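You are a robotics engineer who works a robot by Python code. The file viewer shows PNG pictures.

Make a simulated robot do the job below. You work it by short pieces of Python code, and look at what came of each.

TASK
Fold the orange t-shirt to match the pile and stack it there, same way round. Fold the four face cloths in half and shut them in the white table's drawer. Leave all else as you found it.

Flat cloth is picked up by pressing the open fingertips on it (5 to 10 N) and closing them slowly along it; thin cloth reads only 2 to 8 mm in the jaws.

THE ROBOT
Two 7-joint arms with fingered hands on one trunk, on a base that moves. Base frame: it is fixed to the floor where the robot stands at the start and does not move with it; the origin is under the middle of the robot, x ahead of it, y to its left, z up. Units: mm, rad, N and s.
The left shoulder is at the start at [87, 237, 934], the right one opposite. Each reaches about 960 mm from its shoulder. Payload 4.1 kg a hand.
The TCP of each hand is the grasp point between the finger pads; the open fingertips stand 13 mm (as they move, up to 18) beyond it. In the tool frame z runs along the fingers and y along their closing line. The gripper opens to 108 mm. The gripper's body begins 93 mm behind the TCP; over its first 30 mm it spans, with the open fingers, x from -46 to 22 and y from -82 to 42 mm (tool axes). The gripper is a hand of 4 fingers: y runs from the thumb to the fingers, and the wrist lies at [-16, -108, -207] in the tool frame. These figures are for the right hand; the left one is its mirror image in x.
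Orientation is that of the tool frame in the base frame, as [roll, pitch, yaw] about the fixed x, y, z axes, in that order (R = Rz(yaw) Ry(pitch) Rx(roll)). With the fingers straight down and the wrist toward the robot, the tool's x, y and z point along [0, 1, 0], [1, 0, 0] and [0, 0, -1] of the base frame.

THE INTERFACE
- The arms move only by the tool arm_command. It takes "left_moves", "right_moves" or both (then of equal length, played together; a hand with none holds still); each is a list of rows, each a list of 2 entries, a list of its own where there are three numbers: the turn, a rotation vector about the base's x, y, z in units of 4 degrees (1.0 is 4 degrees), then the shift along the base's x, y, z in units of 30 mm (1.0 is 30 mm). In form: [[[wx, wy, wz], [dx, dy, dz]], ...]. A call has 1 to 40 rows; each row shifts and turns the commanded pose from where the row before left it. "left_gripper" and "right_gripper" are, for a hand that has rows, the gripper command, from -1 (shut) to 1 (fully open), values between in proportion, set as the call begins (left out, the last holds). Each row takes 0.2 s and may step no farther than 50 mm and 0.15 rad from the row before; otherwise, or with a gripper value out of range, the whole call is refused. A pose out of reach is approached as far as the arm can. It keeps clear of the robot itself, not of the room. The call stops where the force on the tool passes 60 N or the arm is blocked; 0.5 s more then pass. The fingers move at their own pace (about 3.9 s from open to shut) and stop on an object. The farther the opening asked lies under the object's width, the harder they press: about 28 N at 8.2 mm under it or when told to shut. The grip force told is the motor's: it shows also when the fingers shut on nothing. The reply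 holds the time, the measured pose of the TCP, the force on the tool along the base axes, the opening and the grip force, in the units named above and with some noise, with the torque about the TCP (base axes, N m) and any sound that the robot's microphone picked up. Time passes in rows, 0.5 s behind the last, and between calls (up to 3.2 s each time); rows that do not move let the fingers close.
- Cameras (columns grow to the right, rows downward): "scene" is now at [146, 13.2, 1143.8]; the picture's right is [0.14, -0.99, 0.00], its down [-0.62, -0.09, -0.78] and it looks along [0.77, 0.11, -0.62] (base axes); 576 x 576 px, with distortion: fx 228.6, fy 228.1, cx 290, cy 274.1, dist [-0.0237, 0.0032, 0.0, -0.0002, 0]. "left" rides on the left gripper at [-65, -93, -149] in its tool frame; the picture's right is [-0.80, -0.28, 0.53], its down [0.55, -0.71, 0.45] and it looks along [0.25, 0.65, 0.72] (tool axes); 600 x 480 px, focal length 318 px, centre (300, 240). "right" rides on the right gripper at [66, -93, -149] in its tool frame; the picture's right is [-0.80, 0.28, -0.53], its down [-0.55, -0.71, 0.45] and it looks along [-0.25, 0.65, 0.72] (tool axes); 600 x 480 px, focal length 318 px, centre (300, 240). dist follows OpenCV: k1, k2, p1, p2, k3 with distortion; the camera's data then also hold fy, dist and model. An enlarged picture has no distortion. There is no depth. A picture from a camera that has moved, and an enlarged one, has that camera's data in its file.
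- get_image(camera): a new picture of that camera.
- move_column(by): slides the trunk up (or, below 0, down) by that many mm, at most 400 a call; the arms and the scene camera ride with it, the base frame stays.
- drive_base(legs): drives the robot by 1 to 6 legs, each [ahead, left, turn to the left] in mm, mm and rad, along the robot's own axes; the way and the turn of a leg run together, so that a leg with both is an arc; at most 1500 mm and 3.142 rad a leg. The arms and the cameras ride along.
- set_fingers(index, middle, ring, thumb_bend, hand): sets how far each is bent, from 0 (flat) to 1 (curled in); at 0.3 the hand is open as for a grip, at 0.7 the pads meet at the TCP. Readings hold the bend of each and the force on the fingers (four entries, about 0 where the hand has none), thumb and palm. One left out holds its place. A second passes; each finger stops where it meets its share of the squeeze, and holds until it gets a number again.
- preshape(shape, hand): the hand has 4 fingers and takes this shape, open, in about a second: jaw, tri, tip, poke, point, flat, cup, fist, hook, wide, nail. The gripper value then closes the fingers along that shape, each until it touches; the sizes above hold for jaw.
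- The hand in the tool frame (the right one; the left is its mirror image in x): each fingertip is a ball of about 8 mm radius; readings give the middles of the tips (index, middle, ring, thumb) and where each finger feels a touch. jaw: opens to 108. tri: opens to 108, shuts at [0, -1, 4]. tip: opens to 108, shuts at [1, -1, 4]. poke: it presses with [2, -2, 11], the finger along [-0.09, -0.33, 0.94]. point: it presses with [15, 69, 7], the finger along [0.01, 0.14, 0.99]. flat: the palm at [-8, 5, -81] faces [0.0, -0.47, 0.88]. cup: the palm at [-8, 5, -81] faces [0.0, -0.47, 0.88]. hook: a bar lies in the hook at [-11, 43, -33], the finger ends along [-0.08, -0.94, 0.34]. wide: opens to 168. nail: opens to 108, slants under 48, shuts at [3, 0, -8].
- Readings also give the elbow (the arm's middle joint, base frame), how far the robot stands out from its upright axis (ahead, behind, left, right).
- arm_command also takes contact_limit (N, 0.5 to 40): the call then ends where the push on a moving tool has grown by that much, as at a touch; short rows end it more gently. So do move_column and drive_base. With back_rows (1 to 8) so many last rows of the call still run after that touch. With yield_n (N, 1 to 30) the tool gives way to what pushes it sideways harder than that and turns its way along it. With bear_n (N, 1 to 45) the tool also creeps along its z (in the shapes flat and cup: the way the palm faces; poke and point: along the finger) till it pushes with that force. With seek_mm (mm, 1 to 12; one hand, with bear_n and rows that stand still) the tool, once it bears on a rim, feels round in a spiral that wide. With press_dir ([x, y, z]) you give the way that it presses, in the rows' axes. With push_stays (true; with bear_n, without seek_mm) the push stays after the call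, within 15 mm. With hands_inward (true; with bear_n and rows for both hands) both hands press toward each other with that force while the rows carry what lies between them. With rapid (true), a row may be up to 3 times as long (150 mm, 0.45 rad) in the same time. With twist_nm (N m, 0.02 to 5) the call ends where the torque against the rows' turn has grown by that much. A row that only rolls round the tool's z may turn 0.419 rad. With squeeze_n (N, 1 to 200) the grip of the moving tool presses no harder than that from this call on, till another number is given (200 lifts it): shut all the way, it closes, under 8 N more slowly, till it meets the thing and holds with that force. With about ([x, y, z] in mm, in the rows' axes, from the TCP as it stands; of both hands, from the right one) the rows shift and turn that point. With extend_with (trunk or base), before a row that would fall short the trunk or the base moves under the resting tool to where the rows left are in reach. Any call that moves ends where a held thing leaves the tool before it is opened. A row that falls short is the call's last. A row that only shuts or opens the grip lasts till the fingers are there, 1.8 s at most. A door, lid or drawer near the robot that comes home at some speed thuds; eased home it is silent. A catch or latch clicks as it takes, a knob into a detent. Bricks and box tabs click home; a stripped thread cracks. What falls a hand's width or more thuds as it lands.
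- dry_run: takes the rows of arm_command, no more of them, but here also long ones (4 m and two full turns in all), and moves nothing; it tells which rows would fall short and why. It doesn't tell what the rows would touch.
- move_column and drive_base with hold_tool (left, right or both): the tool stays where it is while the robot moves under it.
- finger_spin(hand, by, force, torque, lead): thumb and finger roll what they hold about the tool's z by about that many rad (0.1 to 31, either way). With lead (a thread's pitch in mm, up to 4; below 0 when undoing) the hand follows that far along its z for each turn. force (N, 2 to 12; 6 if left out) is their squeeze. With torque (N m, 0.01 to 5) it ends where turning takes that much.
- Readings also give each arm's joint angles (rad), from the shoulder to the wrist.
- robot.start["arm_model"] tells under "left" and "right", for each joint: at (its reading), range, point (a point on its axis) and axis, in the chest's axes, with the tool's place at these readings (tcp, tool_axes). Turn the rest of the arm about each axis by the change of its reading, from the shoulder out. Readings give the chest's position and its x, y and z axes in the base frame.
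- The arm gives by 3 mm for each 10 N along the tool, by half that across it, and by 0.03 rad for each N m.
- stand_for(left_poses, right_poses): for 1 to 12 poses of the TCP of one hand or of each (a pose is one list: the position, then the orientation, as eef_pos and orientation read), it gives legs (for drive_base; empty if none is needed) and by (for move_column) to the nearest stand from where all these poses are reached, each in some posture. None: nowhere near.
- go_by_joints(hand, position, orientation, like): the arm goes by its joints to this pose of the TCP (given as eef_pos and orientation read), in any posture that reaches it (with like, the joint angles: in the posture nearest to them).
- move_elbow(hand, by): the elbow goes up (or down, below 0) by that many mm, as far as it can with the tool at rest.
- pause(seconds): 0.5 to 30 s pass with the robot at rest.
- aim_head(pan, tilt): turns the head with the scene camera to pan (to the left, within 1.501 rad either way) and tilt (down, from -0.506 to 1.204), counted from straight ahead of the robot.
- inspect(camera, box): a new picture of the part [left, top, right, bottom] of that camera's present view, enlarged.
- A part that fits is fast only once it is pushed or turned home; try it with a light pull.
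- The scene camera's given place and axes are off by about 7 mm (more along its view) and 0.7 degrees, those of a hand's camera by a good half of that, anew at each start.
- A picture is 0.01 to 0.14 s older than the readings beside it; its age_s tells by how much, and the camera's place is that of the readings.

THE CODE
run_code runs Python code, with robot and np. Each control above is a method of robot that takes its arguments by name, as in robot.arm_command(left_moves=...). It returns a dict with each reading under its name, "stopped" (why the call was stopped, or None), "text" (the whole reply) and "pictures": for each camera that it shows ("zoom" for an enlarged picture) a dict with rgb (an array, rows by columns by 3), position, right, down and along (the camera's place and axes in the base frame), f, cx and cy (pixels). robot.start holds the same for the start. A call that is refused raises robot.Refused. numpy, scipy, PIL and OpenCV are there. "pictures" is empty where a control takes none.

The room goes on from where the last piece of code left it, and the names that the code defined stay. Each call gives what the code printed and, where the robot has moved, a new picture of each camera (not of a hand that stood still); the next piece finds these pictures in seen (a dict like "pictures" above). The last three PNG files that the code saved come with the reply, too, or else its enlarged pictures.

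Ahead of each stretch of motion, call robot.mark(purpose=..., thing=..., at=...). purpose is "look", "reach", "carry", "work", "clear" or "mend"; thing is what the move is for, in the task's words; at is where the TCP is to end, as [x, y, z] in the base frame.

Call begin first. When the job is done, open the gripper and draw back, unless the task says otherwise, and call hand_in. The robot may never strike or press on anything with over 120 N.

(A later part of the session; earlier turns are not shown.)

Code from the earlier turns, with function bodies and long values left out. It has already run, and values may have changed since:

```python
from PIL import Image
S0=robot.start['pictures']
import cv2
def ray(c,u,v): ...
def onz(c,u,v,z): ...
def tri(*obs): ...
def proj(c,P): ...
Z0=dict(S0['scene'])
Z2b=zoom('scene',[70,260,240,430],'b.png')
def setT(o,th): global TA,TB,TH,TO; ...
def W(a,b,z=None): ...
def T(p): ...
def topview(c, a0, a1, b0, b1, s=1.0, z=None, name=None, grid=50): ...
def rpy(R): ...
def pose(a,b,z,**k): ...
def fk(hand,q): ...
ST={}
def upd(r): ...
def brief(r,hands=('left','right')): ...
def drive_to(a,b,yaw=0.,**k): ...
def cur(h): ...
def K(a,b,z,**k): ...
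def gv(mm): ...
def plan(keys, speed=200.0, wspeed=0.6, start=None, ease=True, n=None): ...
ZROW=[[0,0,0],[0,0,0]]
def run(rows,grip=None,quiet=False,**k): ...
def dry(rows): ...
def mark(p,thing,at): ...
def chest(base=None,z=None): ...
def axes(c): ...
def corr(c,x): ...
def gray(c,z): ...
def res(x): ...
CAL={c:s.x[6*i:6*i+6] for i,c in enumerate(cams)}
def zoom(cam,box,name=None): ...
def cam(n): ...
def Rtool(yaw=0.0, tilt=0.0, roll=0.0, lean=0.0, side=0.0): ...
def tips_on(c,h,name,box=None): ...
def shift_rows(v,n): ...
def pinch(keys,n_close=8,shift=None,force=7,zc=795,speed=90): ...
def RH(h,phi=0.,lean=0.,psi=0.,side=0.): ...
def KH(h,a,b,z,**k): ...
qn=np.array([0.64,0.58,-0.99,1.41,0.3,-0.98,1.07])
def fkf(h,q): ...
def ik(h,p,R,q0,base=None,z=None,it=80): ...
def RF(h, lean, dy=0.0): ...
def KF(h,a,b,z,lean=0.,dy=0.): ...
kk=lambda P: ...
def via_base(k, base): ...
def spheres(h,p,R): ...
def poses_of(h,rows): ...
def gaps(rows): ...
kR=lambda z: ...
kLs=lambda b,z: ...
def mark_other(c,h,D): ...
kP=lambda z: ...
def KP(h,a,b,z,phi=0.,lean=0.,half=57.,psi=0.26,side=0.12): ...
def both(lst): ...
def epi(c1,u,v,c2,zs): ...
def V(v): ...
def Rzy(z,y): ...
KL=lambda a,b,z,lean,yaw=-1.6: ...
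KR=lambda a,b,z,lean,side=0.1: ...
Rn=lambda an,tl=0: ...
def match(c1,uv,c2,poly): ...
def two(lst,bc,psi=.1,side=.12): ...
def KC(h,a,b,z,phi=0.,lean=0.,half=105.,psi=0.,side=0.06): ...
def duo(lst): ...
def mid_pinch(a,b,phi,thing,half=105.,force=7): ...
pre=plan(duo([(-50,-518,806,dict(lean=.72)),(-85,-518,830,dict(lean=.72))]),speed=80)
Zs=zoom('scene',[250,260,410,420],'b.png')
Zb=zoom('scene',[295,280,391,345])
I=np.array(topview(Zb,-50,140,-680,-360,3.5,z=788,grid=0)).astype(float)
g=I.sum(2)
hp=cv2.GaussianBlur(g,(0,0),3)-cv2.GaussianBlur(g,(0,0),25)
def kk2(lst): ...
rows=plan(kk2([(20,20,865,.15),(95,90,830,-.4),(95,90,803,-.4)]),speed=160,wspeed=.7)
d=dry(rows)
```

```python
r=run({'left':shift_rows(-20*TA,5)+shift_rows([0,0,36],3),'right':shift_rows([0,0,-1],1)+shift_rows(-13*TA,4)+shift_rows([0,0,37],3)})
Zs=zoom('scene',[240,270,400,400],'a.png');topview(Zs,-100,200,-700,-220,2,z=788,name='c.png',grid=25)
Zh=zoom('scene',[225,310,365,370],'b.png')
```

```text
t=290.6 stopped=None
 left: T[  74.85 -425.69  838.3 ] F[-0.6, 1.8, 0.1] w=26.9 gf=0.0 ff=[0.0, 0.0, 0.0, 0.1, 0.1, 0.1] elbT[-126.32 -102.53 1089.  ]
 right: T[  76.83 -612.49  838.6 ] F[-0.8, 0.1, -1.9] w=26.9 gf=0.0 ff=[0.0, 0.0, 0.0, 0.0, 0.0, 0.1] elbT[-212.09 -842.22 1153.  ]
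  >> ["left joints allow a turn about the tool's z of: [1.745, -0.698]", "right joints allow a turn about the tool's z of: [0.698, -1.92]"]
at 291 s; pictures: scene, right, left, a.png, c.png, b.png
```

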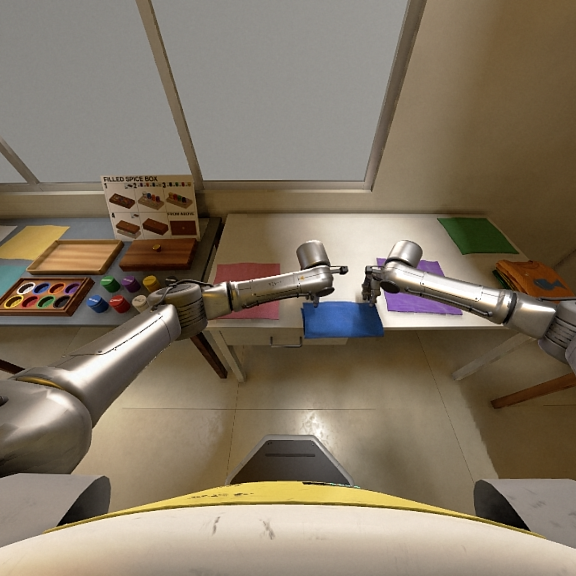

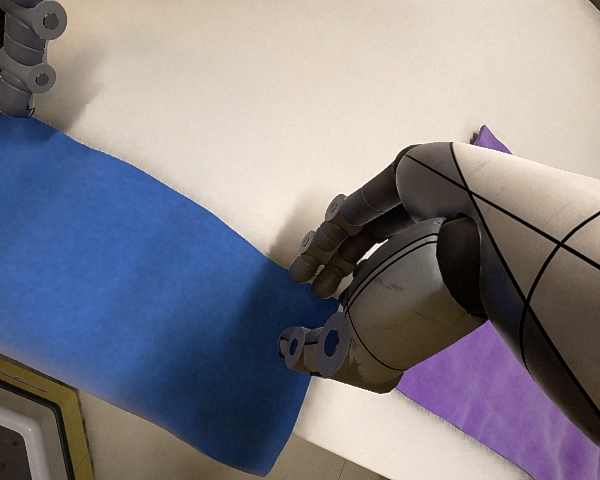

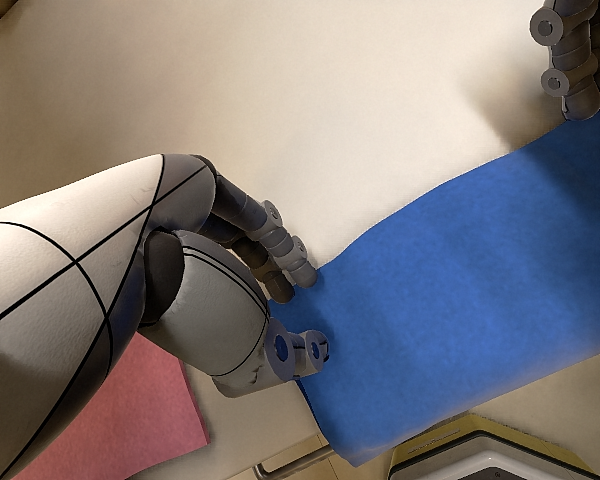

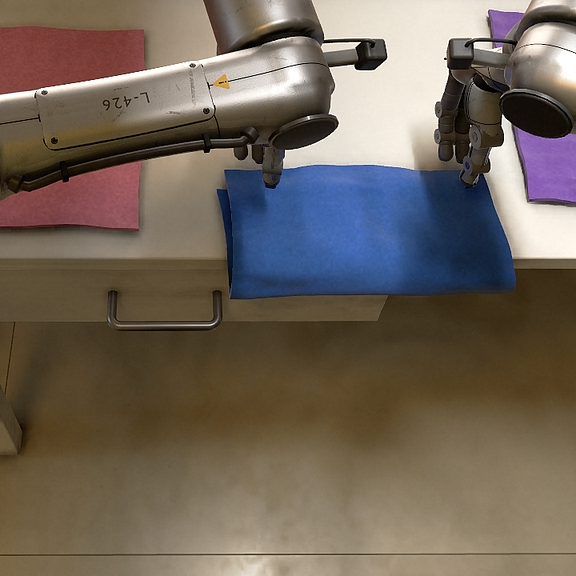

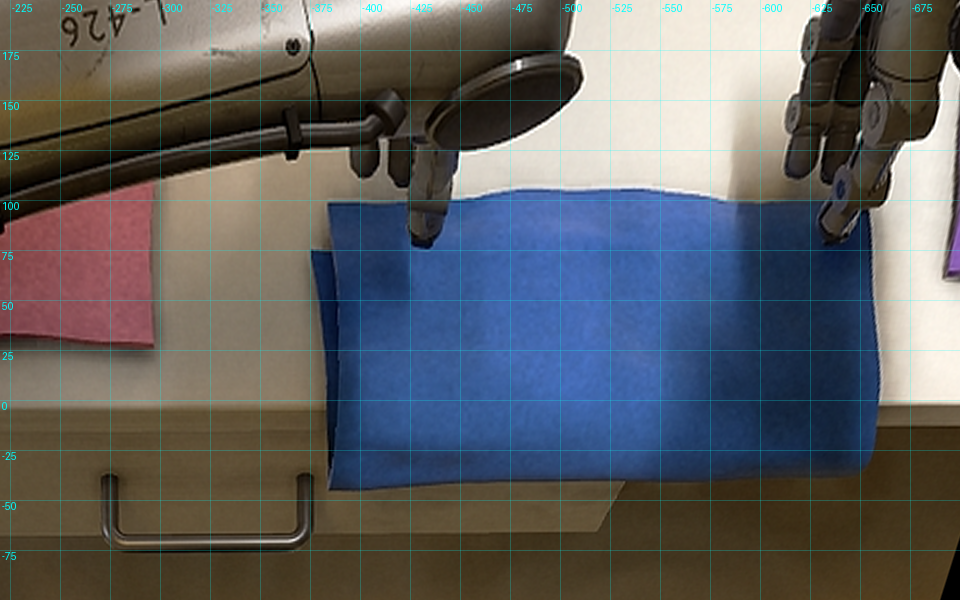

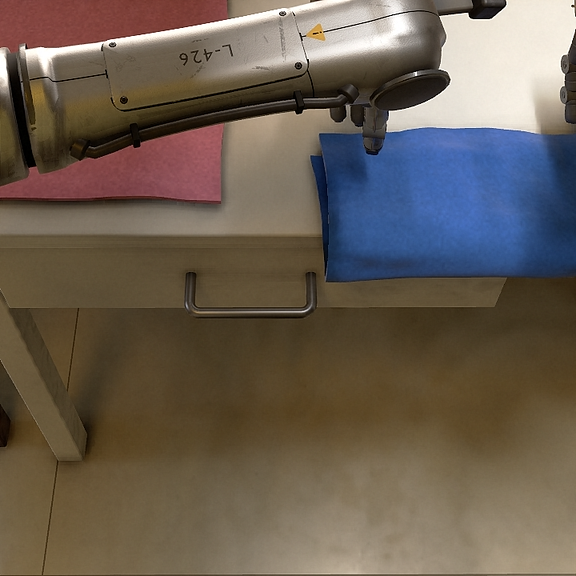

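```python
mark('mend','blue face cloth',W(68,-615,796))
def kk3(lst): return {'left':[KH('left',a,-422,z,lean=l,side=.06) for a,z,l in lst],'right':[KH('right',a+1,-612,z,lean=l,side=.06) for a,z,l in lst]}
r=run(plan(kk3([(60,825,-.05),(58,815,-.02)]),speed=60,wspeed=.45),grip=56,quiet=True)
r=run(plan(kk3([(58,796,-.02)]),speed=80),quiet=True)
r=run({h:[ZROW]*4 for h in('left','right')},bear_n=7)
zoom('left',[150,200,450,480],'a.png')
r=run({h:shift_rows(9*TA,6)+[ZROW] for h in('left','right')},grip=25,bear_n=7)
zoom('left',[150,200,450,480],'b.png');zoom('scene',[290,270,400,380],'c.png');
```

```text
>> ["left joints allow a turn about the tool's z of: [1.396, -0.873]", "right joints allow a turn about the tool's z of: [0.698, -0.873]"]
  >> ["left joints allow a turn about the tool's z of: [2.443, -0.873]", "right joints allow a turn about the tool's z of: [0.698, -0.873]"]
t=295.2 stopped=None
 left: T[  57.81 -421.49  796.6 ] F[1.7, -0.1, 6.4] w=55.8 gf=0.0 ff=[0.0, 0.0, 0.0, 0.1, 0.1, 0.1] elbT[-165.14  -75.51 1043.  ]
 right: T[  58.89 -612.23  797.3 ] F[0.5, 2.0, 5.7] w=55.8 gf=0.0 ff=[0.1, 0.0, 0.0, 0.1, 0.0, 0.1] elbT[-292.75 -858.95 1096.  ]
  >> ["left joints allow a turn about the tool's z of: [2.443, -0.873]", "right joints allow a turn about the tool's z of: [0.698, -0.873]"]
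t=297.2 stopped=None
 left: T[  67.06 -422.    795.6 ] F[0.9, -0.7, 6.8] w=19.4 gf=1.5 ff=[0.0, 0.0, 0.0, 0.1, 0.0, 0.0] elbT[-163.44  -79.39 1046.  ]
 right: T[  67.97 -611.81  795.5 ] F[0.6, 2.4, 7.3] w=20.1 gf=2.0 ff=[0.0, 0.1, 0.0, 0.1, 0.0, 0.0] elbT[-286.84 -854.82 1095.  ]
  >> ["left joints allow a turn about the tool's z of: [2.269, -0.873]", "right joints allow a turn about the tool's z of: [0.698, -0.873]"]
at 297 s; pictures: scene, right, left, a.png, b.png, c.png
```

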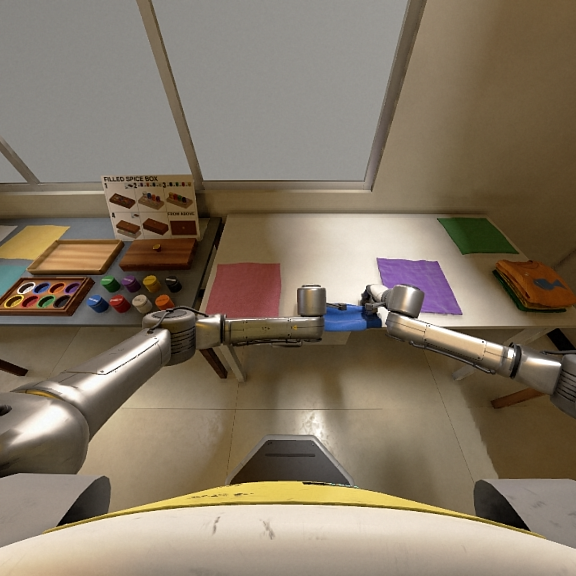

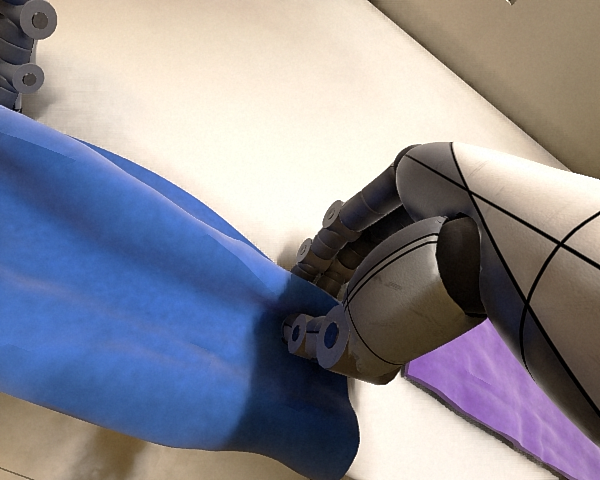

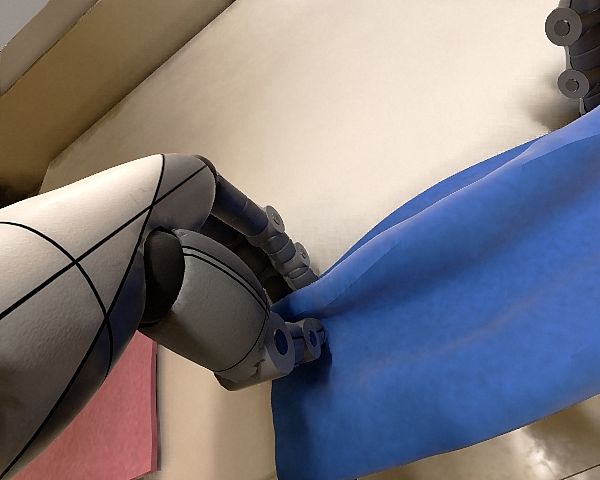

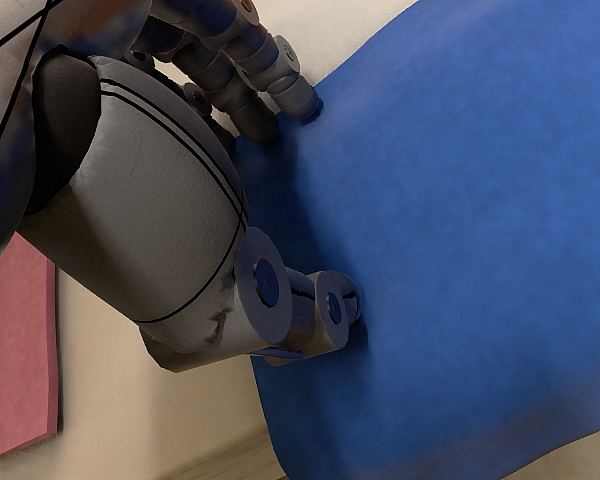

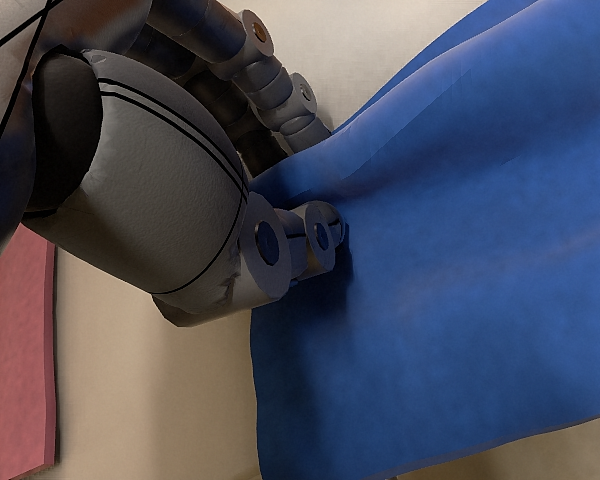

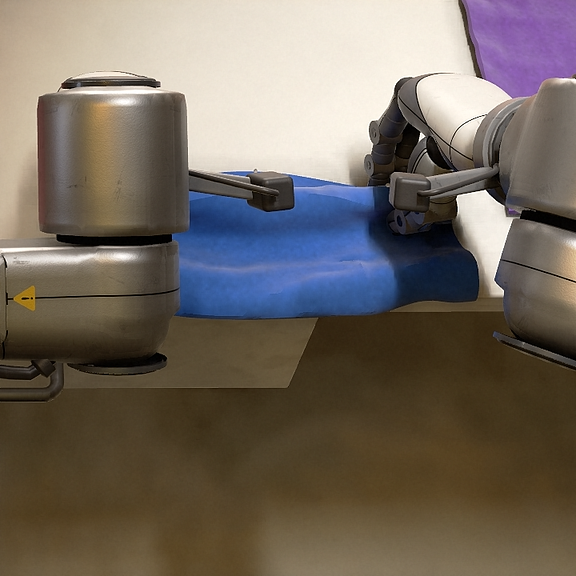

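```python
r=run({h:shift_rows(-9*TA,7)+[ZROW] for h in('left','right')},grip=55,bear_n=6)
r=run({h:shift_rows([0,0,42],3) for h in('left','right')},quiet=True)
Lc=cam('left');Rc=cam('right')
I=Image.new('RGB',(1400,600))
I.paste(topview(Lc,-80,160,-680,-330,2,z=786,grid=25),(0,0));I.paste(topview(Rc,-80,160,-700,-350,2,z=786,grid=25),(700,0));I.save('a.png')
zoom('scene',[285,270,400,380],'c.png');
```

```text
t=299.4 stopped=None
 left: T[  58.38 -421.93  795.6 ] F[2.9, 0.1, 5.4] w=37.4 gf=1.9 ff=[0.0, 0.1, 0.0, 0.1, 0.0, 0.1] elbT[-166.8  -77.  1042. ]
 right: T[  59.02 -612.17  796.  ] F[3.8, 0.6, 6.5] w=38.8 gf=1.9 ff=[0.0, 0.0, 0.0, 0.0, 0.0, 0.0] elbT[-293.68 -858.58 1094.  ]
  >> ["left joints allow a turn about the tool's z of: [2.443, -0.873]", "right joints allow a turn about the tool's z of: [0.698, -0.873]"]
  >> ["left joints allow a turn about the tool's z of: [1.396, -0.873]", "right joints allow a turn about the tool's z of: [0.698, -0.873]"]
at 301 s; pictures: scene, right, left, a.png, c.png
```

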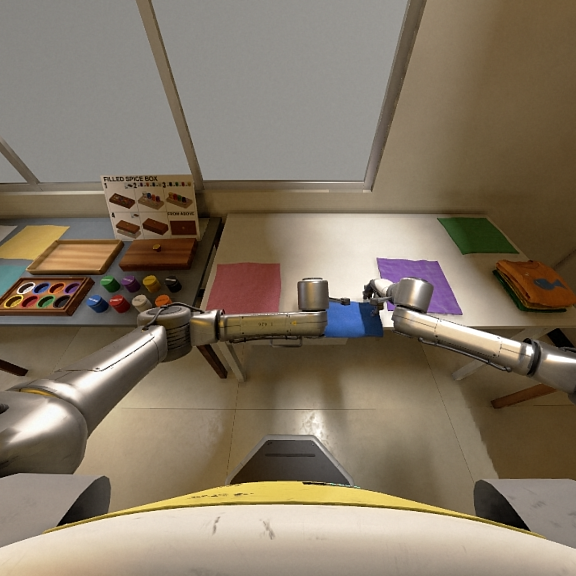

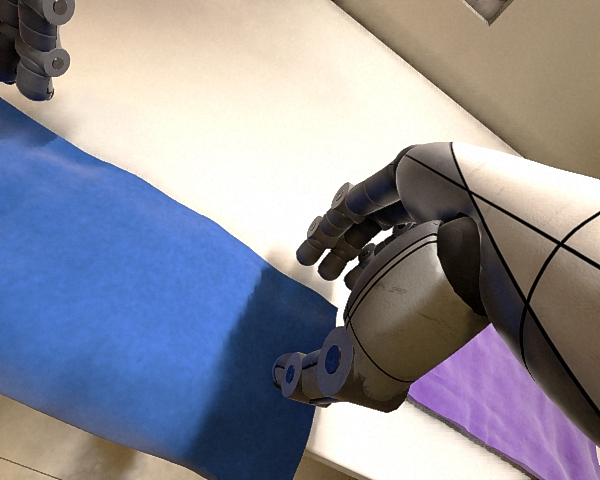

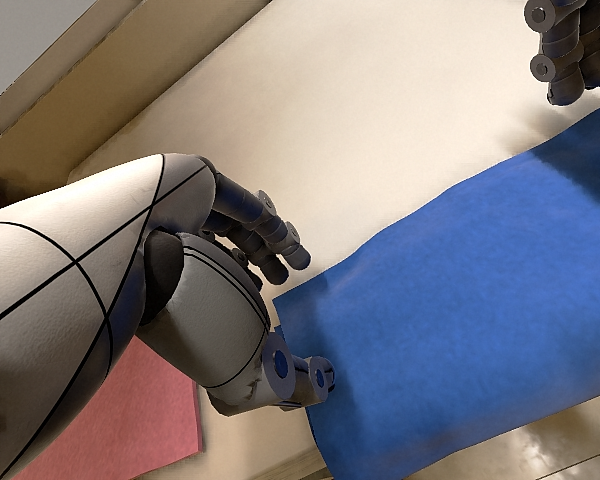

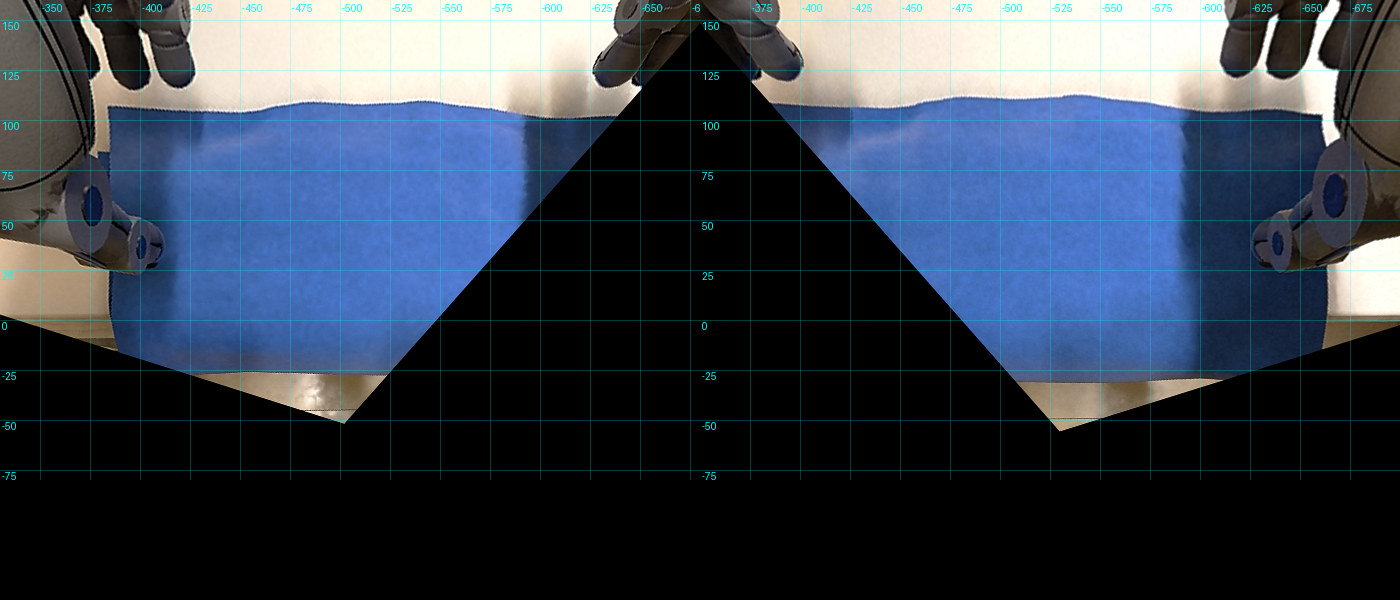

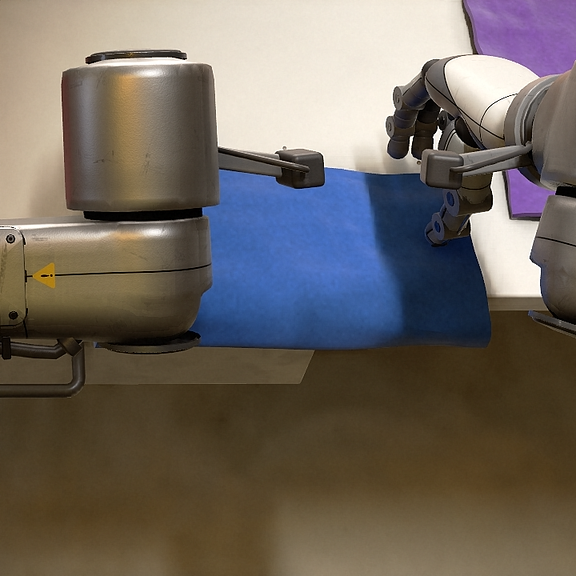

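```python
Z0c=corr(Z0,CAL['scene']);Z2bc=corr(Z2b,CAL['scene']);R0c=corr(S0['right'],CAL['right'])
for nm,ob in dict(Lbase=[(Zh,191,276),(Z2bc,457,396),(Z0c,353,441)],Rbase=[(Zh,311,276),(Z2bc,547,334),(Z0c,461,424),(R0c,50,147)],
   Lbend=[(Zh,192,312),(Z2bc,470,417),(Z0c,362,465)],Rbend=[(Zh,310,312),(Z2bc,557,353),(Z0c,469,445),(R0c,33,180)],
   botR=[(Zh,494,307),(R0c,240,246)],botL=[(Zh,8,307),(Z2bc,307,545),(Z0c,178,523)],topL=[(Z0c,146,431),(Z2bc,255,503)]).items():
    p,e=tri(*ob);print(nm,T(p),np.round(e,1))
print(ST['trunk travel left (down, up)'],ST['chest position'])
for zc in(1307,1150,1050):
  for h,b in(('left',-322),('right',-322)):
    o_=[]
    for a in(5,-150,-290):
        q,e,el,m=ik(h,*KH(h,a,b,703,lean=1.35),qn,z=zc);o_.append((round(e),round(m,2),el.round()))
    print(zc,h,o_)
```

```text
Lbase [   2.57 -265.73  697.28] [1.9 0.5 1.4]
Rbase [   1.86 -375.94  700.17] [1.8 1.8 1.4 3.3]
Lbend [ -29.26 -267.76  695.76] [3.3 3.  0.3]
Rbend [ -28.18 -374.36  698.04] [4.1 2.4 0.5 2.5]
botR [  -3.   -554.66  644.13] [0.5 0.5]
botL [  4.19 -83.06 621.72] [0.5 0.6 0.2]
topL [  0.06 -82.12 751.63] [0.6 0.6]
[-814.0, 126.0] [144.6, -130.5, 1306.2]
1307 left [(63, 0.0, array([-307., -217.,  969.])), (0, 0.22, array([-414., -138.,  927.])), (0, 0.06, array([-496., -135.,  927.]))]
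1307 right [(54, 0.0, array([-296., -463.,  974.])), (0, 0.18, array([-406., -491.,  936.])), (0, 0.02, array([-487., -497.,  933.]))]
1150 left [(0, 0.6, array([-338.,  -32.,  790.])), (0, 0.49, array([-443.,  -10.,  778.])), (0, 0.35, array([-530.,   -6.,  787.]))]
1150 right [(0, 0.58, array([-331., -617.,  786.])), (0, 0.48, array([-436., -639.,  770.])), (0, 0.35, array([-525., -643.,  777.]))]
1050 left [(0, 0.74, array([-346.,   -3.,  694.])), (0, 0.63, array([-451.,   15.,  685.])), (0, 0.48, array([-535.,   22.,  696.]))]
1050 right [(0, 0.66, array([-336., -646.,  688.])), (0, 0.62, array([-442., -662.,  674.])), (0, 0.48, array([-529., -668.,  683.]))]
at 301 s; pictures: none, as the robot has not moved
```

```python
LH=1.35
rows=plan({'left':[KH('left',-20,-380,880,lean=.6),KH('left',-100,-321,863,lean=LH)],'right':[KH('right',20,-640,950,lean=.3),KH('right',-20,-640,1060,lean=.6)]},speed=200,wspeed=.7);g=gaps(rows);d=dry(rows)
if 'every row' in d['text']:
    mark('reach','drawer',W(-100,-321,713))
    r=run(rows,grip={'left':44,'right':36},quiet=True)
    r=upd(robot.move_column(by=-150));brief(r)
    Lc=cam('left');Image.fromarray(Lc['rgb']).save('a.png')
    Zh=zoom('scene',[220,290,380,450],'b.png')
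```

```text
min gap 34 at 0 lowest body z 751 at 11
DRY: every row is in reach
left fingertips at the last pose, as now bent (base frame): [[542.0, 37.0, 896.0], [536.0, 54.0, 896.0], [525.0, 69.0, 898.0], [522.0, 42.0, 828.0]]
right fingertips at the last pose, as now bent (base frame): [[744.0, -209.0, 1076.0], [750.0, -225.0, 1076.0], [755.0, -242.0, 1080.0], [694.0, -240.0, 1038.0]]
  >> ["left joints allow a turn about the tool's z of: [4.363, -1.047]", "right joints allow a turn about the tool's z of: [1.571, -1.222]"]
t=306.3 stopped=None
 left: T[-100.6  -320.86  713.7 ] F[1.1, -5.5, -2.0] w=44.2 gf=0.0 ff=[0.1, 0.0, 0.0, 0.1, 0.0, 0.0] elbT[-314.72  -10.45  809.  ]
 right: T[ -20.22 -640.63  910.8 ] F[-1.1, 0.7, 1.2] w=37.1 gf=0.1 ff=[0.0, 0.0, 0.0, 0.0, 0.0, 0.0] elbT[-407.9  -936.27 1025.  ]
at 306 s; pictures: scene, right, left, a.png, b.png
```

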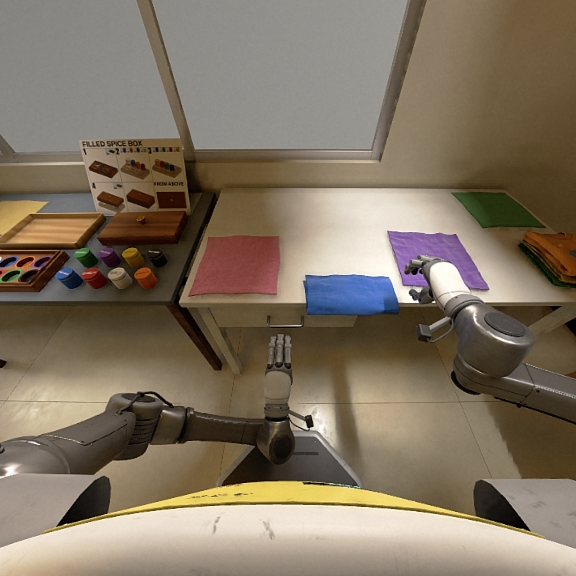

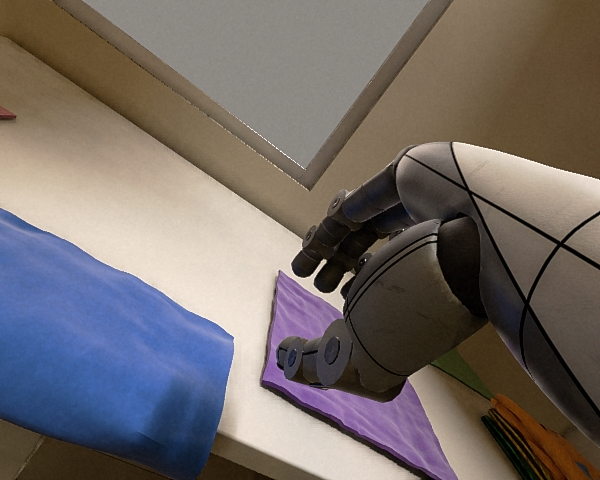

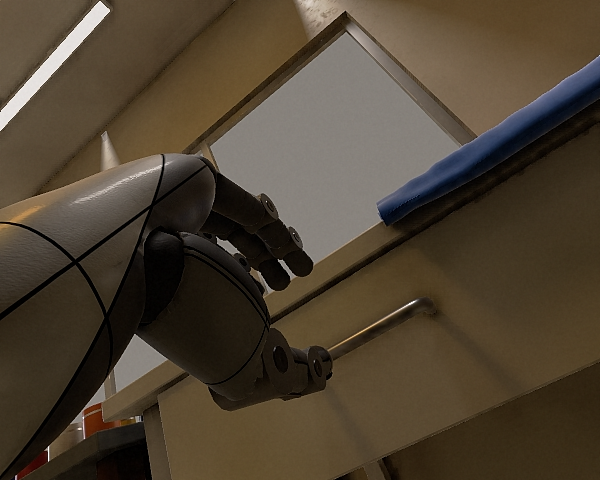

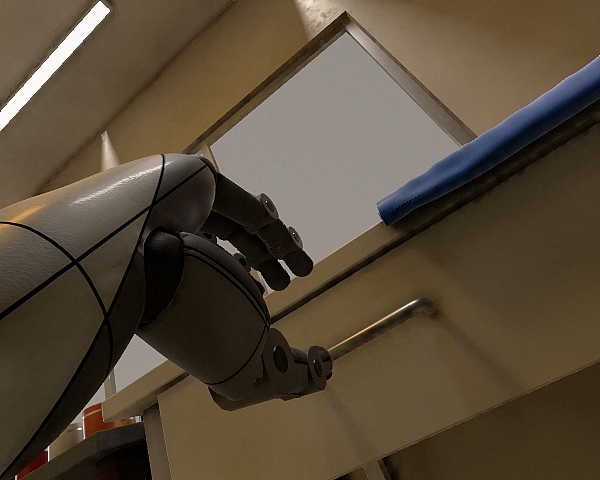

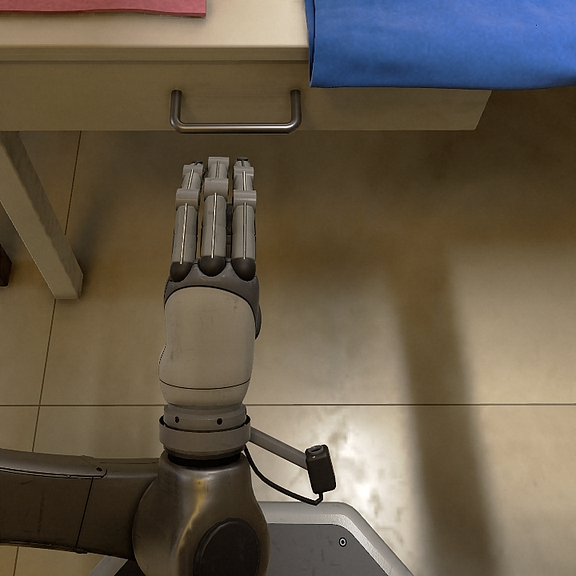

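```python
pb,e=tri((Zh,293,126),(Lc,420,305));print('bend',T(pb),e)
p,e=tri((Zh,295,94),(Lc,431,309));print('base',T(p),e)
print('bar mid',match(Zh,(240,128),Lc,[(333,353),(375,329),(418,305)]))
p,e=tri((Zh,475,129),(Lc,600,358));print('drawer bottom edge?',match(Zh,(380,130),Lc,[(385,457),(490,408),(600,357)]))
print('top edge',match(Zh,(250,61),Lc,[(275,318),(340,277),(400,240)]))
```

```text
bend [ -29.17 -373.72  694.65] [0.116199378840511, 0.11619937884050029]
base [   4.61 -376.95  693.35] [0.14856217195719165, 0.1485621719572277]
bar mid (array([ -31.45, -326.19,  694.9 ]), 0.3)
drawer bottom edge? (array([   7.21, -455.53,  622.55]), 9.7)
top edge (array([   2.25, -335.02,  753.22]), 0.4)
at 306 s; pictures: none, as the robot has not moved
```

```python
mark('reach','drawer',W(-24,-323,694))
r=run(plan({'left':[KH('left',-65,-323,701,lean=LH),KH('left',-24,-323,694,lean=LH)]},speed=90),quiet=True)
r=run({'left':[ZROW]*8},grip=0,squeeze_n=30);print(ST['left_fingertips'])
if ST['left_grip_force']>10:
    mark('work','drawer',W(-344,-323,694))
    r=drive_to(-840,-339.5,contact_limit=30);brief(r);print(r['text'][-400:])
```

```text
>> ["left joints allow a turn about the tool's z of: [4.712, -1.047]"]
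t=311.6 stopped=None
 left: T[ -20.7  -322.53  691.8 ] F[8.9, -0.8, 0.9] w=0.0 gf=28.1 ff=[16.5, 0.1, 2.4, 0.1, 31.3, 0.0] elbT[-296.75  -30.38  812.  ]
  >> ["left joints allow a turn about the tool's z of: [4.712, -1.047]"]
[[-8.2, 4.4, 3.0], [8.9, 1.9, 3.4], [27.0, 5.7, 0.6], [-2.4, -3.8, 2.3]]
base T [-841.95 -337.44    0.  ] yaw 0.005 None
t=319.1 stopped=None
 left: T[-335.35 -324.9   692.2 ] F[10.2, -8.5, 0.2] w=0.0 gf=28.1 ff=[16.0, 0.1, 2.5, 0.0, 26.1, 0.0] elbT[-610.94  -31.86  811.  ]
 right: T[-334.77 -641.1   909.6 ] F[-0.4, 0.5, 0.7] w=37.1 gf=0.1 ff=[0.0, 0.0, 0.0, 0.0, 0.1, 0.0] elbT[-722.66 -936.45 1025.  ]
t_joint angles: [0.094, 1.269, -0.787, 2.491, -0.443, -1.127, 1.564]
right_elbow: [172.0, -759.0, 1025.0]
trunk travel left (down, up): [-664.0, 276.0]
robot x, y, heading: [-157.6, -244.8, 0.378]
stands out: [540.0, 290.0, 380.0, 670.0]
chest position: [-149.5, -246.4, 1156.7]
chest axes: [[0.9313, 0.3644, -0.0035], [-0.3644, 0.9313, 0.0021], [0.004, -0.0007, 1.0]]
head pan, tilt: [-0.002, 0.852]
at 319 s; pictures: scene, right, left
```

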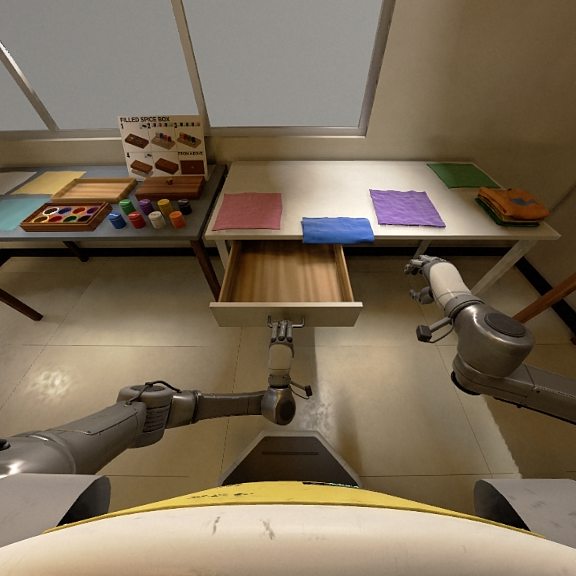

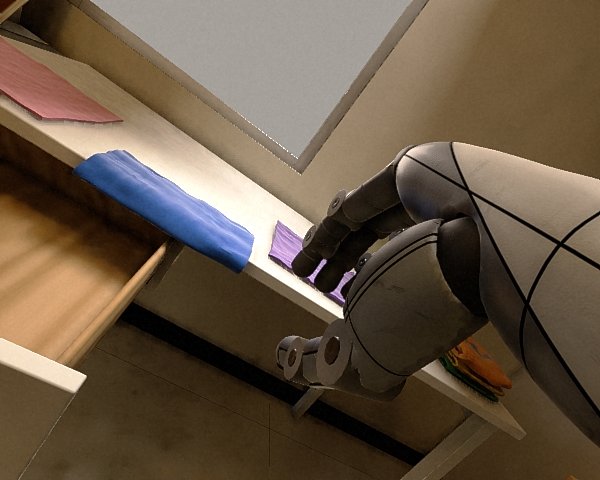

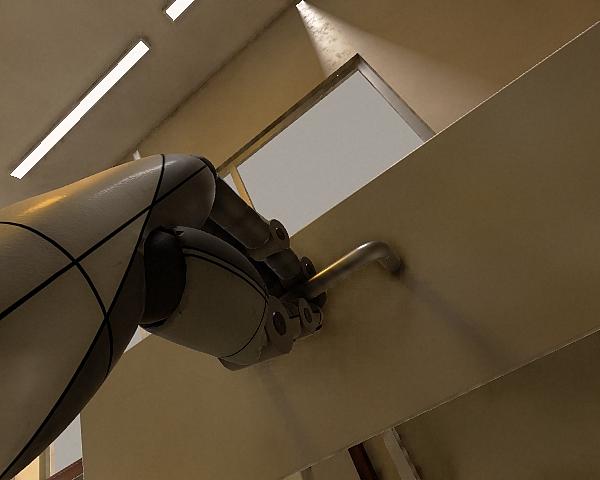

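```python
Zd=zoom('scene',[195,190,385,380],'a.png');Rz_=zoom('right',[0,140,280,440],'b.png');Rc=cam('right')
p,e=tri((cam('scene'),362,303),(Rc,86,374));print('front top right',T(p),e)
```

```text
front top right [-299.03 -560.88  759.56] [0.9505083824352034, 0.950508382435077]
at 319 s; pictures: a.png, b.png
```

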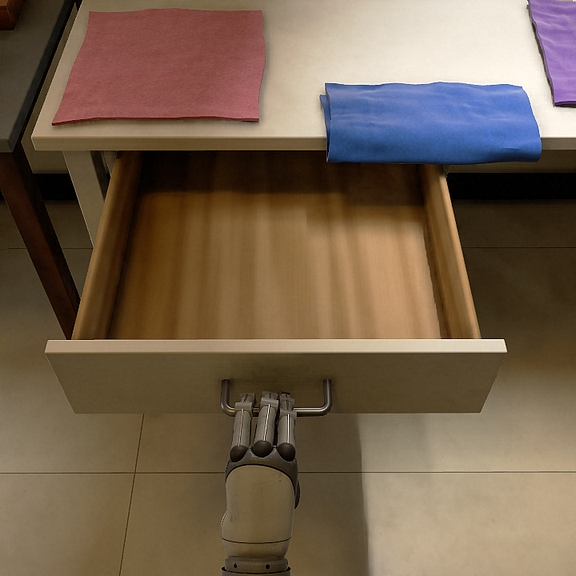

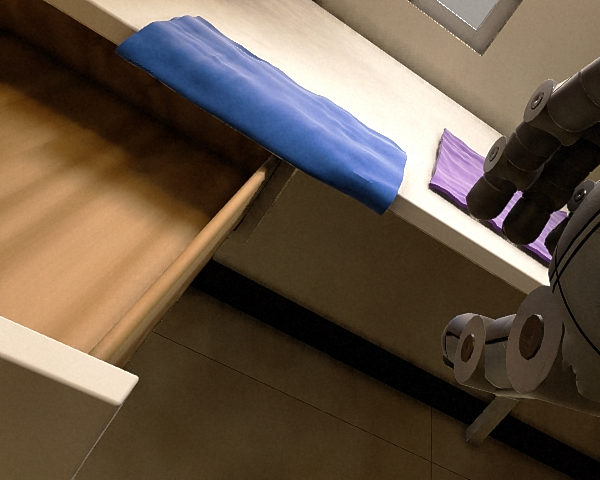

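```python
for uv in[(468,310),(450,240),(437,190)]:print('right wall top',match(Zd,uv,Rz_,[(103,358),(185,262),(268,165)]))
for z in(725,735):print(z,'L top',T(onz(Zd,85,310,z)),T(onz(Zd,118,190,z)),'R',T(onz(Zd,468,310,z)))
for z in(630,640,650,660):print(z,'floor',T(onz(Zd,108,335,z)),T(onz(Zd,135,200,z)),T(onz(Zd,442,335,z)),T(onz(Zd,422,200,z)))
print('front',[T(onz(Zd,*uv,753)) for uv in[(48,340),(46,352),(503,340),(506,351)]])
Zd2=zoom('scene',[320,235,370,310],'a.png');Zd3=zoom('scene',[205,235,255,310],'b.png')
```

```text
right wall top (array([-234.78, -540.54,  725.31]), 0.0)
right wall top (array([-123.09, -538.25,  719.89]), 0.1)
right wall top (array([ -28.03, -536.29,  714.58]), 0.2)
725 L top [-236.9  -107.88  725.  ] [ -41.94 -113.03  725.  ] R [-234.53 -540.66  725.  ]
735 L top [-244.2  -111.51  735.  ] [ -52.36 -116.58  735.  ] R [-241.87 -537.39  735.  ]
630 floor [-206.28 -110.04  630.  ] [  35.69 -108.21  630.  ] [-204.06 -532.15  630.  ] [  38.51 -537.23  630.  ]
640 floor [-213.05 -113.16  640.  ] [  25.57 -111.36  640.  ] [-210.86 -529.43  640.  ] [  28.35 -534.44  640.  ]
650 floor [-219.82 -116.28  650.  ] [  15.45 -114.51  650.  ] [-217.66 -526.71  650.  ] [  18.19 -531.65  650.  ]
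660 floor [-226.59 -119.4   660.  ] [   5.33 -117.65  660.  ] [-224.46 -523.99  660.  ] [   8.04 -528.85  660.  ]
front [array([-296.12,  -87.13,  753.  ]), array([-310.83,  -88.48,  753.  ]), array([-293.65, -561.55,  753.  ]), array([-307.19, -561.91,  753.  ])]
at 319 s; pictures: a.png, b.png
```

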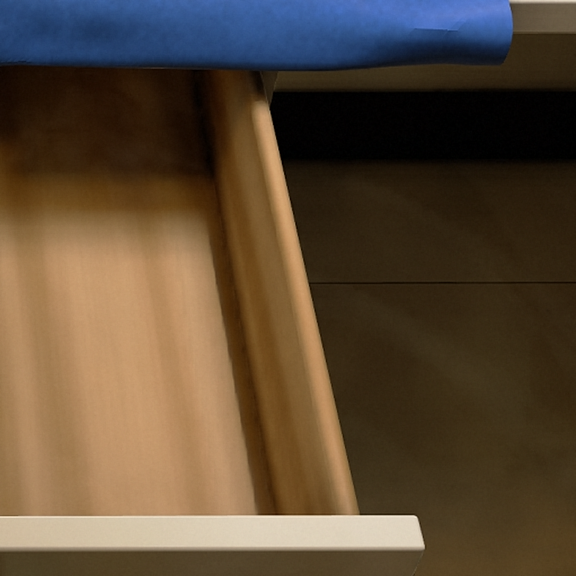

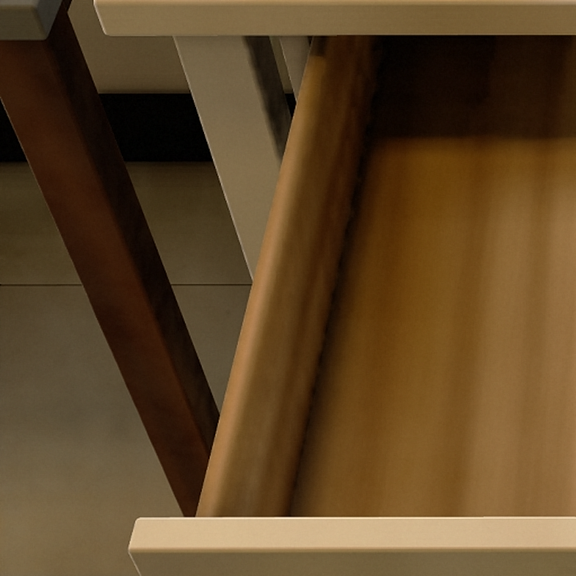

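```python
P=dict(blue=(-14,-518,793,dict(lean=.8)),high=(-200,-322,900,dict(lean=0)),land=(-240,-322,764,dict(lean=-.15)),lay=(-125,-322,668,dict(lean=-.3)),red=(157,-160,795,{}))
for base,zc in[((-610,-270,0),1157),((-610,-270,0),1230),((-620,-300,0),1200),((-590,-300,0),1230)]:
    print(base,zc)
    for nm,k in P.items():
        s=''
        for h in('left','right'):
            q,e,el,m=ik(h,*KC(h,*k[:3],**k[3]),qn,base=base,z=zc);s+=f'{h[0]} e{e:.0f} m{m:.2f} q4={q[3]:.2f} q6={q[5]:.2f} elz{el[2]:.0f} | '
        print('  ',nm,s)
```

```text
(-610, -270, 0) 1157
   blue l e0 m0.39 q4=1.41 q6=-1.21 elz818 | r e0 m0.67 q4=1.84 q6=-0.28 elz838 | 
   high l e95 m0.00 q4=2.51 q6=-1.83 elz1117 | r e151 m0.00 q4=2.51 q6=-1.83 elz1020 | 
   land l e0 m0.06 q4=2.41 q6=-1.95 elz801 | r e26 m0.00 q4=2.51 q6=-1.71 elz893 | 
   lay l e0 m0.52 q4=1.99 q6=-1.42 elz922 | r e0 m0.44 q4=2.08 q6=-1.32 elz938 | 
   red l e0 m0.94 q4=1.52 q6=-1.06 elz1004 | r e0 m0.75 q4=1.31 q6=-1.19 elz1001 | 
(-610, -270, 0) 1230
   blue l e0 m0.38 q4=1.20 q6=-1.14 elz887 | r e0 m0.74 q4=1.62 q6=0.01 elz868 | 
   high l e0 m0.13 q4=2.37 q6=-1.87 elz855 | r e51 m0.00 q4=2.51 q6=-1.84 elz935 | 
   land l e0 m0.30 q4=2.21 q6=-1.67 elz853 | r e0 m0.15 q4=2.37 q6=-1.53 elz926 | 
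   lay l e0 m0.66 q4=1.79 q6=-1.35 elz931 | r e0 m0.64 q4=1.88 q6=-1.24 elz954 | 
   red l e0 m1.04 q4=1.37 q6=-0.96 elz1030 | r e0 m0.66 q4=1.14 q6=-1.07 elz1031 | 
(-620, -300, 0) 1200
   blue l e0 m0.44 q4=1.35 q6=-1.12 elz853 | r e0 m0.80 q4=1.71 q6=-0.18 elz850 | 
   high l e55 m0.00 q4=2.51 q6=-1.88 elz1033 | r e74 m0.00 q4=2.51 q6=-1.86 elz998 | 
   land l e0 m0.17 q4=2.34 q6=-1.75 elz851 | r e0 m0.11 q4=2.41 q6=-1.67 elz891 | 
   lay l e0 m0.63 q4=1.88 q6=-1.35 elz932 | r e0 m0.59 q4=1.92 q6=-1.30 elz940 | 
   red l e0 m1.04 q4=1.39 q6=-0.97 elz1024 | r e0 m0.62 q4=1.10 q6=-1.09 elz1027 | 
(-590, -300, 0) 1230
   blue l e0 m0.44 q4=1.32 q6=-1.11 elz872 | r e0 m0.70 q4=1.68 q6=-0.02 elz865 | 
   high l e0 m0.06 q4=2.46 q6=-1.86 elz855 | r e8 m0.00 q4=2.51 q6=-1.88 elz849 | 
   land l e0 m0.23 q4=2.29 q6=-1.64 elz857 | r e0 m0.16 q4=2.36 q6=-1.60 elz885 | 
   lay l e0 m0.65 q4=1.87 q6=-1.34 elz930 | r e0 m0.61 q4=1.90 q6=-1.30 elz940 | 
   red l e0 m1.05 q4=1.46 q6=-0.96 elz1032 | r e0 m0.63 q4=1.18 q6=-1.11 elz1029 |
at 319 s; pictures: none, as the robot has not moved
```

```python
import inspect as _i
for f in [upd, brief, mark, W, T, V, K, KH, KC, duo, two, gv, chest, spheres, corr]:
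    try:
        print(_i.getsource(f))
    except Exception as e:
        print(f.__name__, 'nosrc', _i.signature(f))
for k in ST:
    if k not in('text','pictures'): print(k,ST[k])
for n in('scene','left','right'):
    c=cam(n);Image.fromarray(c['rgb']).resize((c['rgb'].shape[1]*3//2,c['rgb'].shape[0]*3//2),Image.LANCZOS).save(n+'.png')
```

```text
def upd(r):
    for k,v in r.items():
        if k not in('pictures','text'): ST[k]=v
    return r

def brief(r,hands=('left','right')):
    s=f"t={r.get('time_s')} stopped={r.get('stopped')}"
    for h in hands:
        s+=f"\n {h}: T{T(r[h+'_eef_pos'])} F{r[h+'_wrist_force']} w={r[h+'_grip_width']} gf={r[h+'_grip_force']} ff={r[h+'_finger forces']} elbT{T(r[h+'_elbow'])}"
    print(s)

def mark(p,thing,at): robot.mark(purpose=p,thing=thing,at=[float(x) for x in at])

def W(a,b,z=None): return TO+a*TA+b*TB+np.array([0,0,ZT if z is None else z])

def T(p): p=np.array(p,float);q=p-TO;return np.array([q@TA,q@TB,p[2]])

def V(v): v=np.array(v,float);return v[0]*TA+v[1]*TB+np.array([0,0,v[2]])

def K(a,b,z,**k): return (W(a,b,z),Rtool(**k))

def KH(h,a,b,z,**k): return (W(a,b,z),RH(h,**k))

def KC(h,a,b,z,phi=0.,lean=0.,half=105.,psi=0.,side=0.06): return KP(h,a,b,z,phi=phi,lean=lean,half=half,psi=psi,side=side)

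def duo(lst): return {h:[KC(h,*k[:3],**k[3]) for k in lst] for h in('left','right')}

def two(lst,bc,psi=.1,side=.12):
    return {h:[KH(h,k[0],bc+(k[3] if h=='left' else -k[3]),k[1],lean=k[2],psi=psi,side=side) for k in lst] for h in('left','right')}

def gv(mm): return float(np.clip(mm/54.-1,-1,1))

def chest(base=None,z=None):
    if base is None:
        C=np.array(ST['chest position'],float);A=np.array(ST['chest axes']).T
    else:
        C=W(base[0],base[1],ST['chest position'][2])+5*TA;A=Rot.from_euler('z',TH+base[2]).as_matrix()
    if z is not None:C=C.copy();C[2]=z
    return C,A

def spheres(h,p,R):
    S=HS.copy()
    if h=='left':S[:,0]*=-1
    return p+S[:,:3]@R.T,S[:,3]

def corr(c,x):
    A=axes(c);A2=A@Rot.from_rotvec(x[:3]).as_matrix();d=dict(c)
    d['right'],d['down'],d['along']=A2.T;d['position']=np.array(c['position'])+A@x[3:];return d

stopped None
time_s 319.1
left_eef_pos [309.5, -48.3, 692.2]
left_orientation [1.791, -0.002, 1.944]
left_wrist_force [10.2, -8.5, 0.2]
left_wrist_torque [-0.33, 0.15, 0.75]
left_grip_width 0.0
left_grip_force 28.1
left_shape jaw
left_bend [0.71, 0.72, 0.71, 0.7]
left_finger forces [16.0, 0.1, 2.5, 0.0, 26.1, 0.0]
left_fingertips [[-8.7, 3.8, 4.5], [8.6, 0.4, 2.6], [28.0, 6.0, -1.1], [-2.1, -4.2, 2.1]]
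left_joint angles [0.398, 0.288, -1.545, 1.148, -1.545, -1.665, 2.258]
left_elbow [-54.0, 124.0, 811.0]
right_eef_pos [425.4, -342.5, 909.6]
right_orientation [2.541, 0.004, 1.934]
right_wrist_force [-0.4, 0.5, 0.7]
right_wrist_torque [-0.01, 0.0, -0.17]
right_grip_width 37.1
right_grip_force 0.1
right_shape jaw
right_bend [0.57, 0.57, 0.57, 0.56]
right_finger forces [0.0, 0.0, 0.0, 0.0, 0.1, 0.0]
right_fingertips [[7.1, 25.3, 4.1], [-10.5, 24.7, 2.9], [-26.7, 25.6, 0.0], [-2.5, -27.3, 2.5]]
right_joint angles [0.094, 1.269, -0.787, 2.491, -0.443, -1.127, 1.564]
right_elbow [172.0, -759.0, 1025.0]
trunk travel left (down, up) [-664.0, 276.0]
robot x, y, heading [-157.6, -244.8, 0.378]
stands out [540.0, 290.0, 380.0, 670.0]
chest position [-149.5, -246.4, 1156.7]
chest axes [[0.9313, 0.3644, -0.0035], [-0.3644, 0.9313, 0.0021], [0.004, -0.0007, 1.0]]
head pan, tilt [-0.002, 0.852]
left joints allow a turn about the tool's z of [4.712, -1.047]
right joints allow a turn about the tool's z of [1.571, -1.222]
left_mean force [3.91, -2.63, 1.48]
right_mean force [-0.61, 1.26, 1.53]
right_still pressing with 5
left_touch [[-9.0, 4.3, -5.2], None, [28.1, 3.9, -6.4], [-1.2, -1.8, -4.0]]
at 319 s; pictures: scene.png, left.png, right.png
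```

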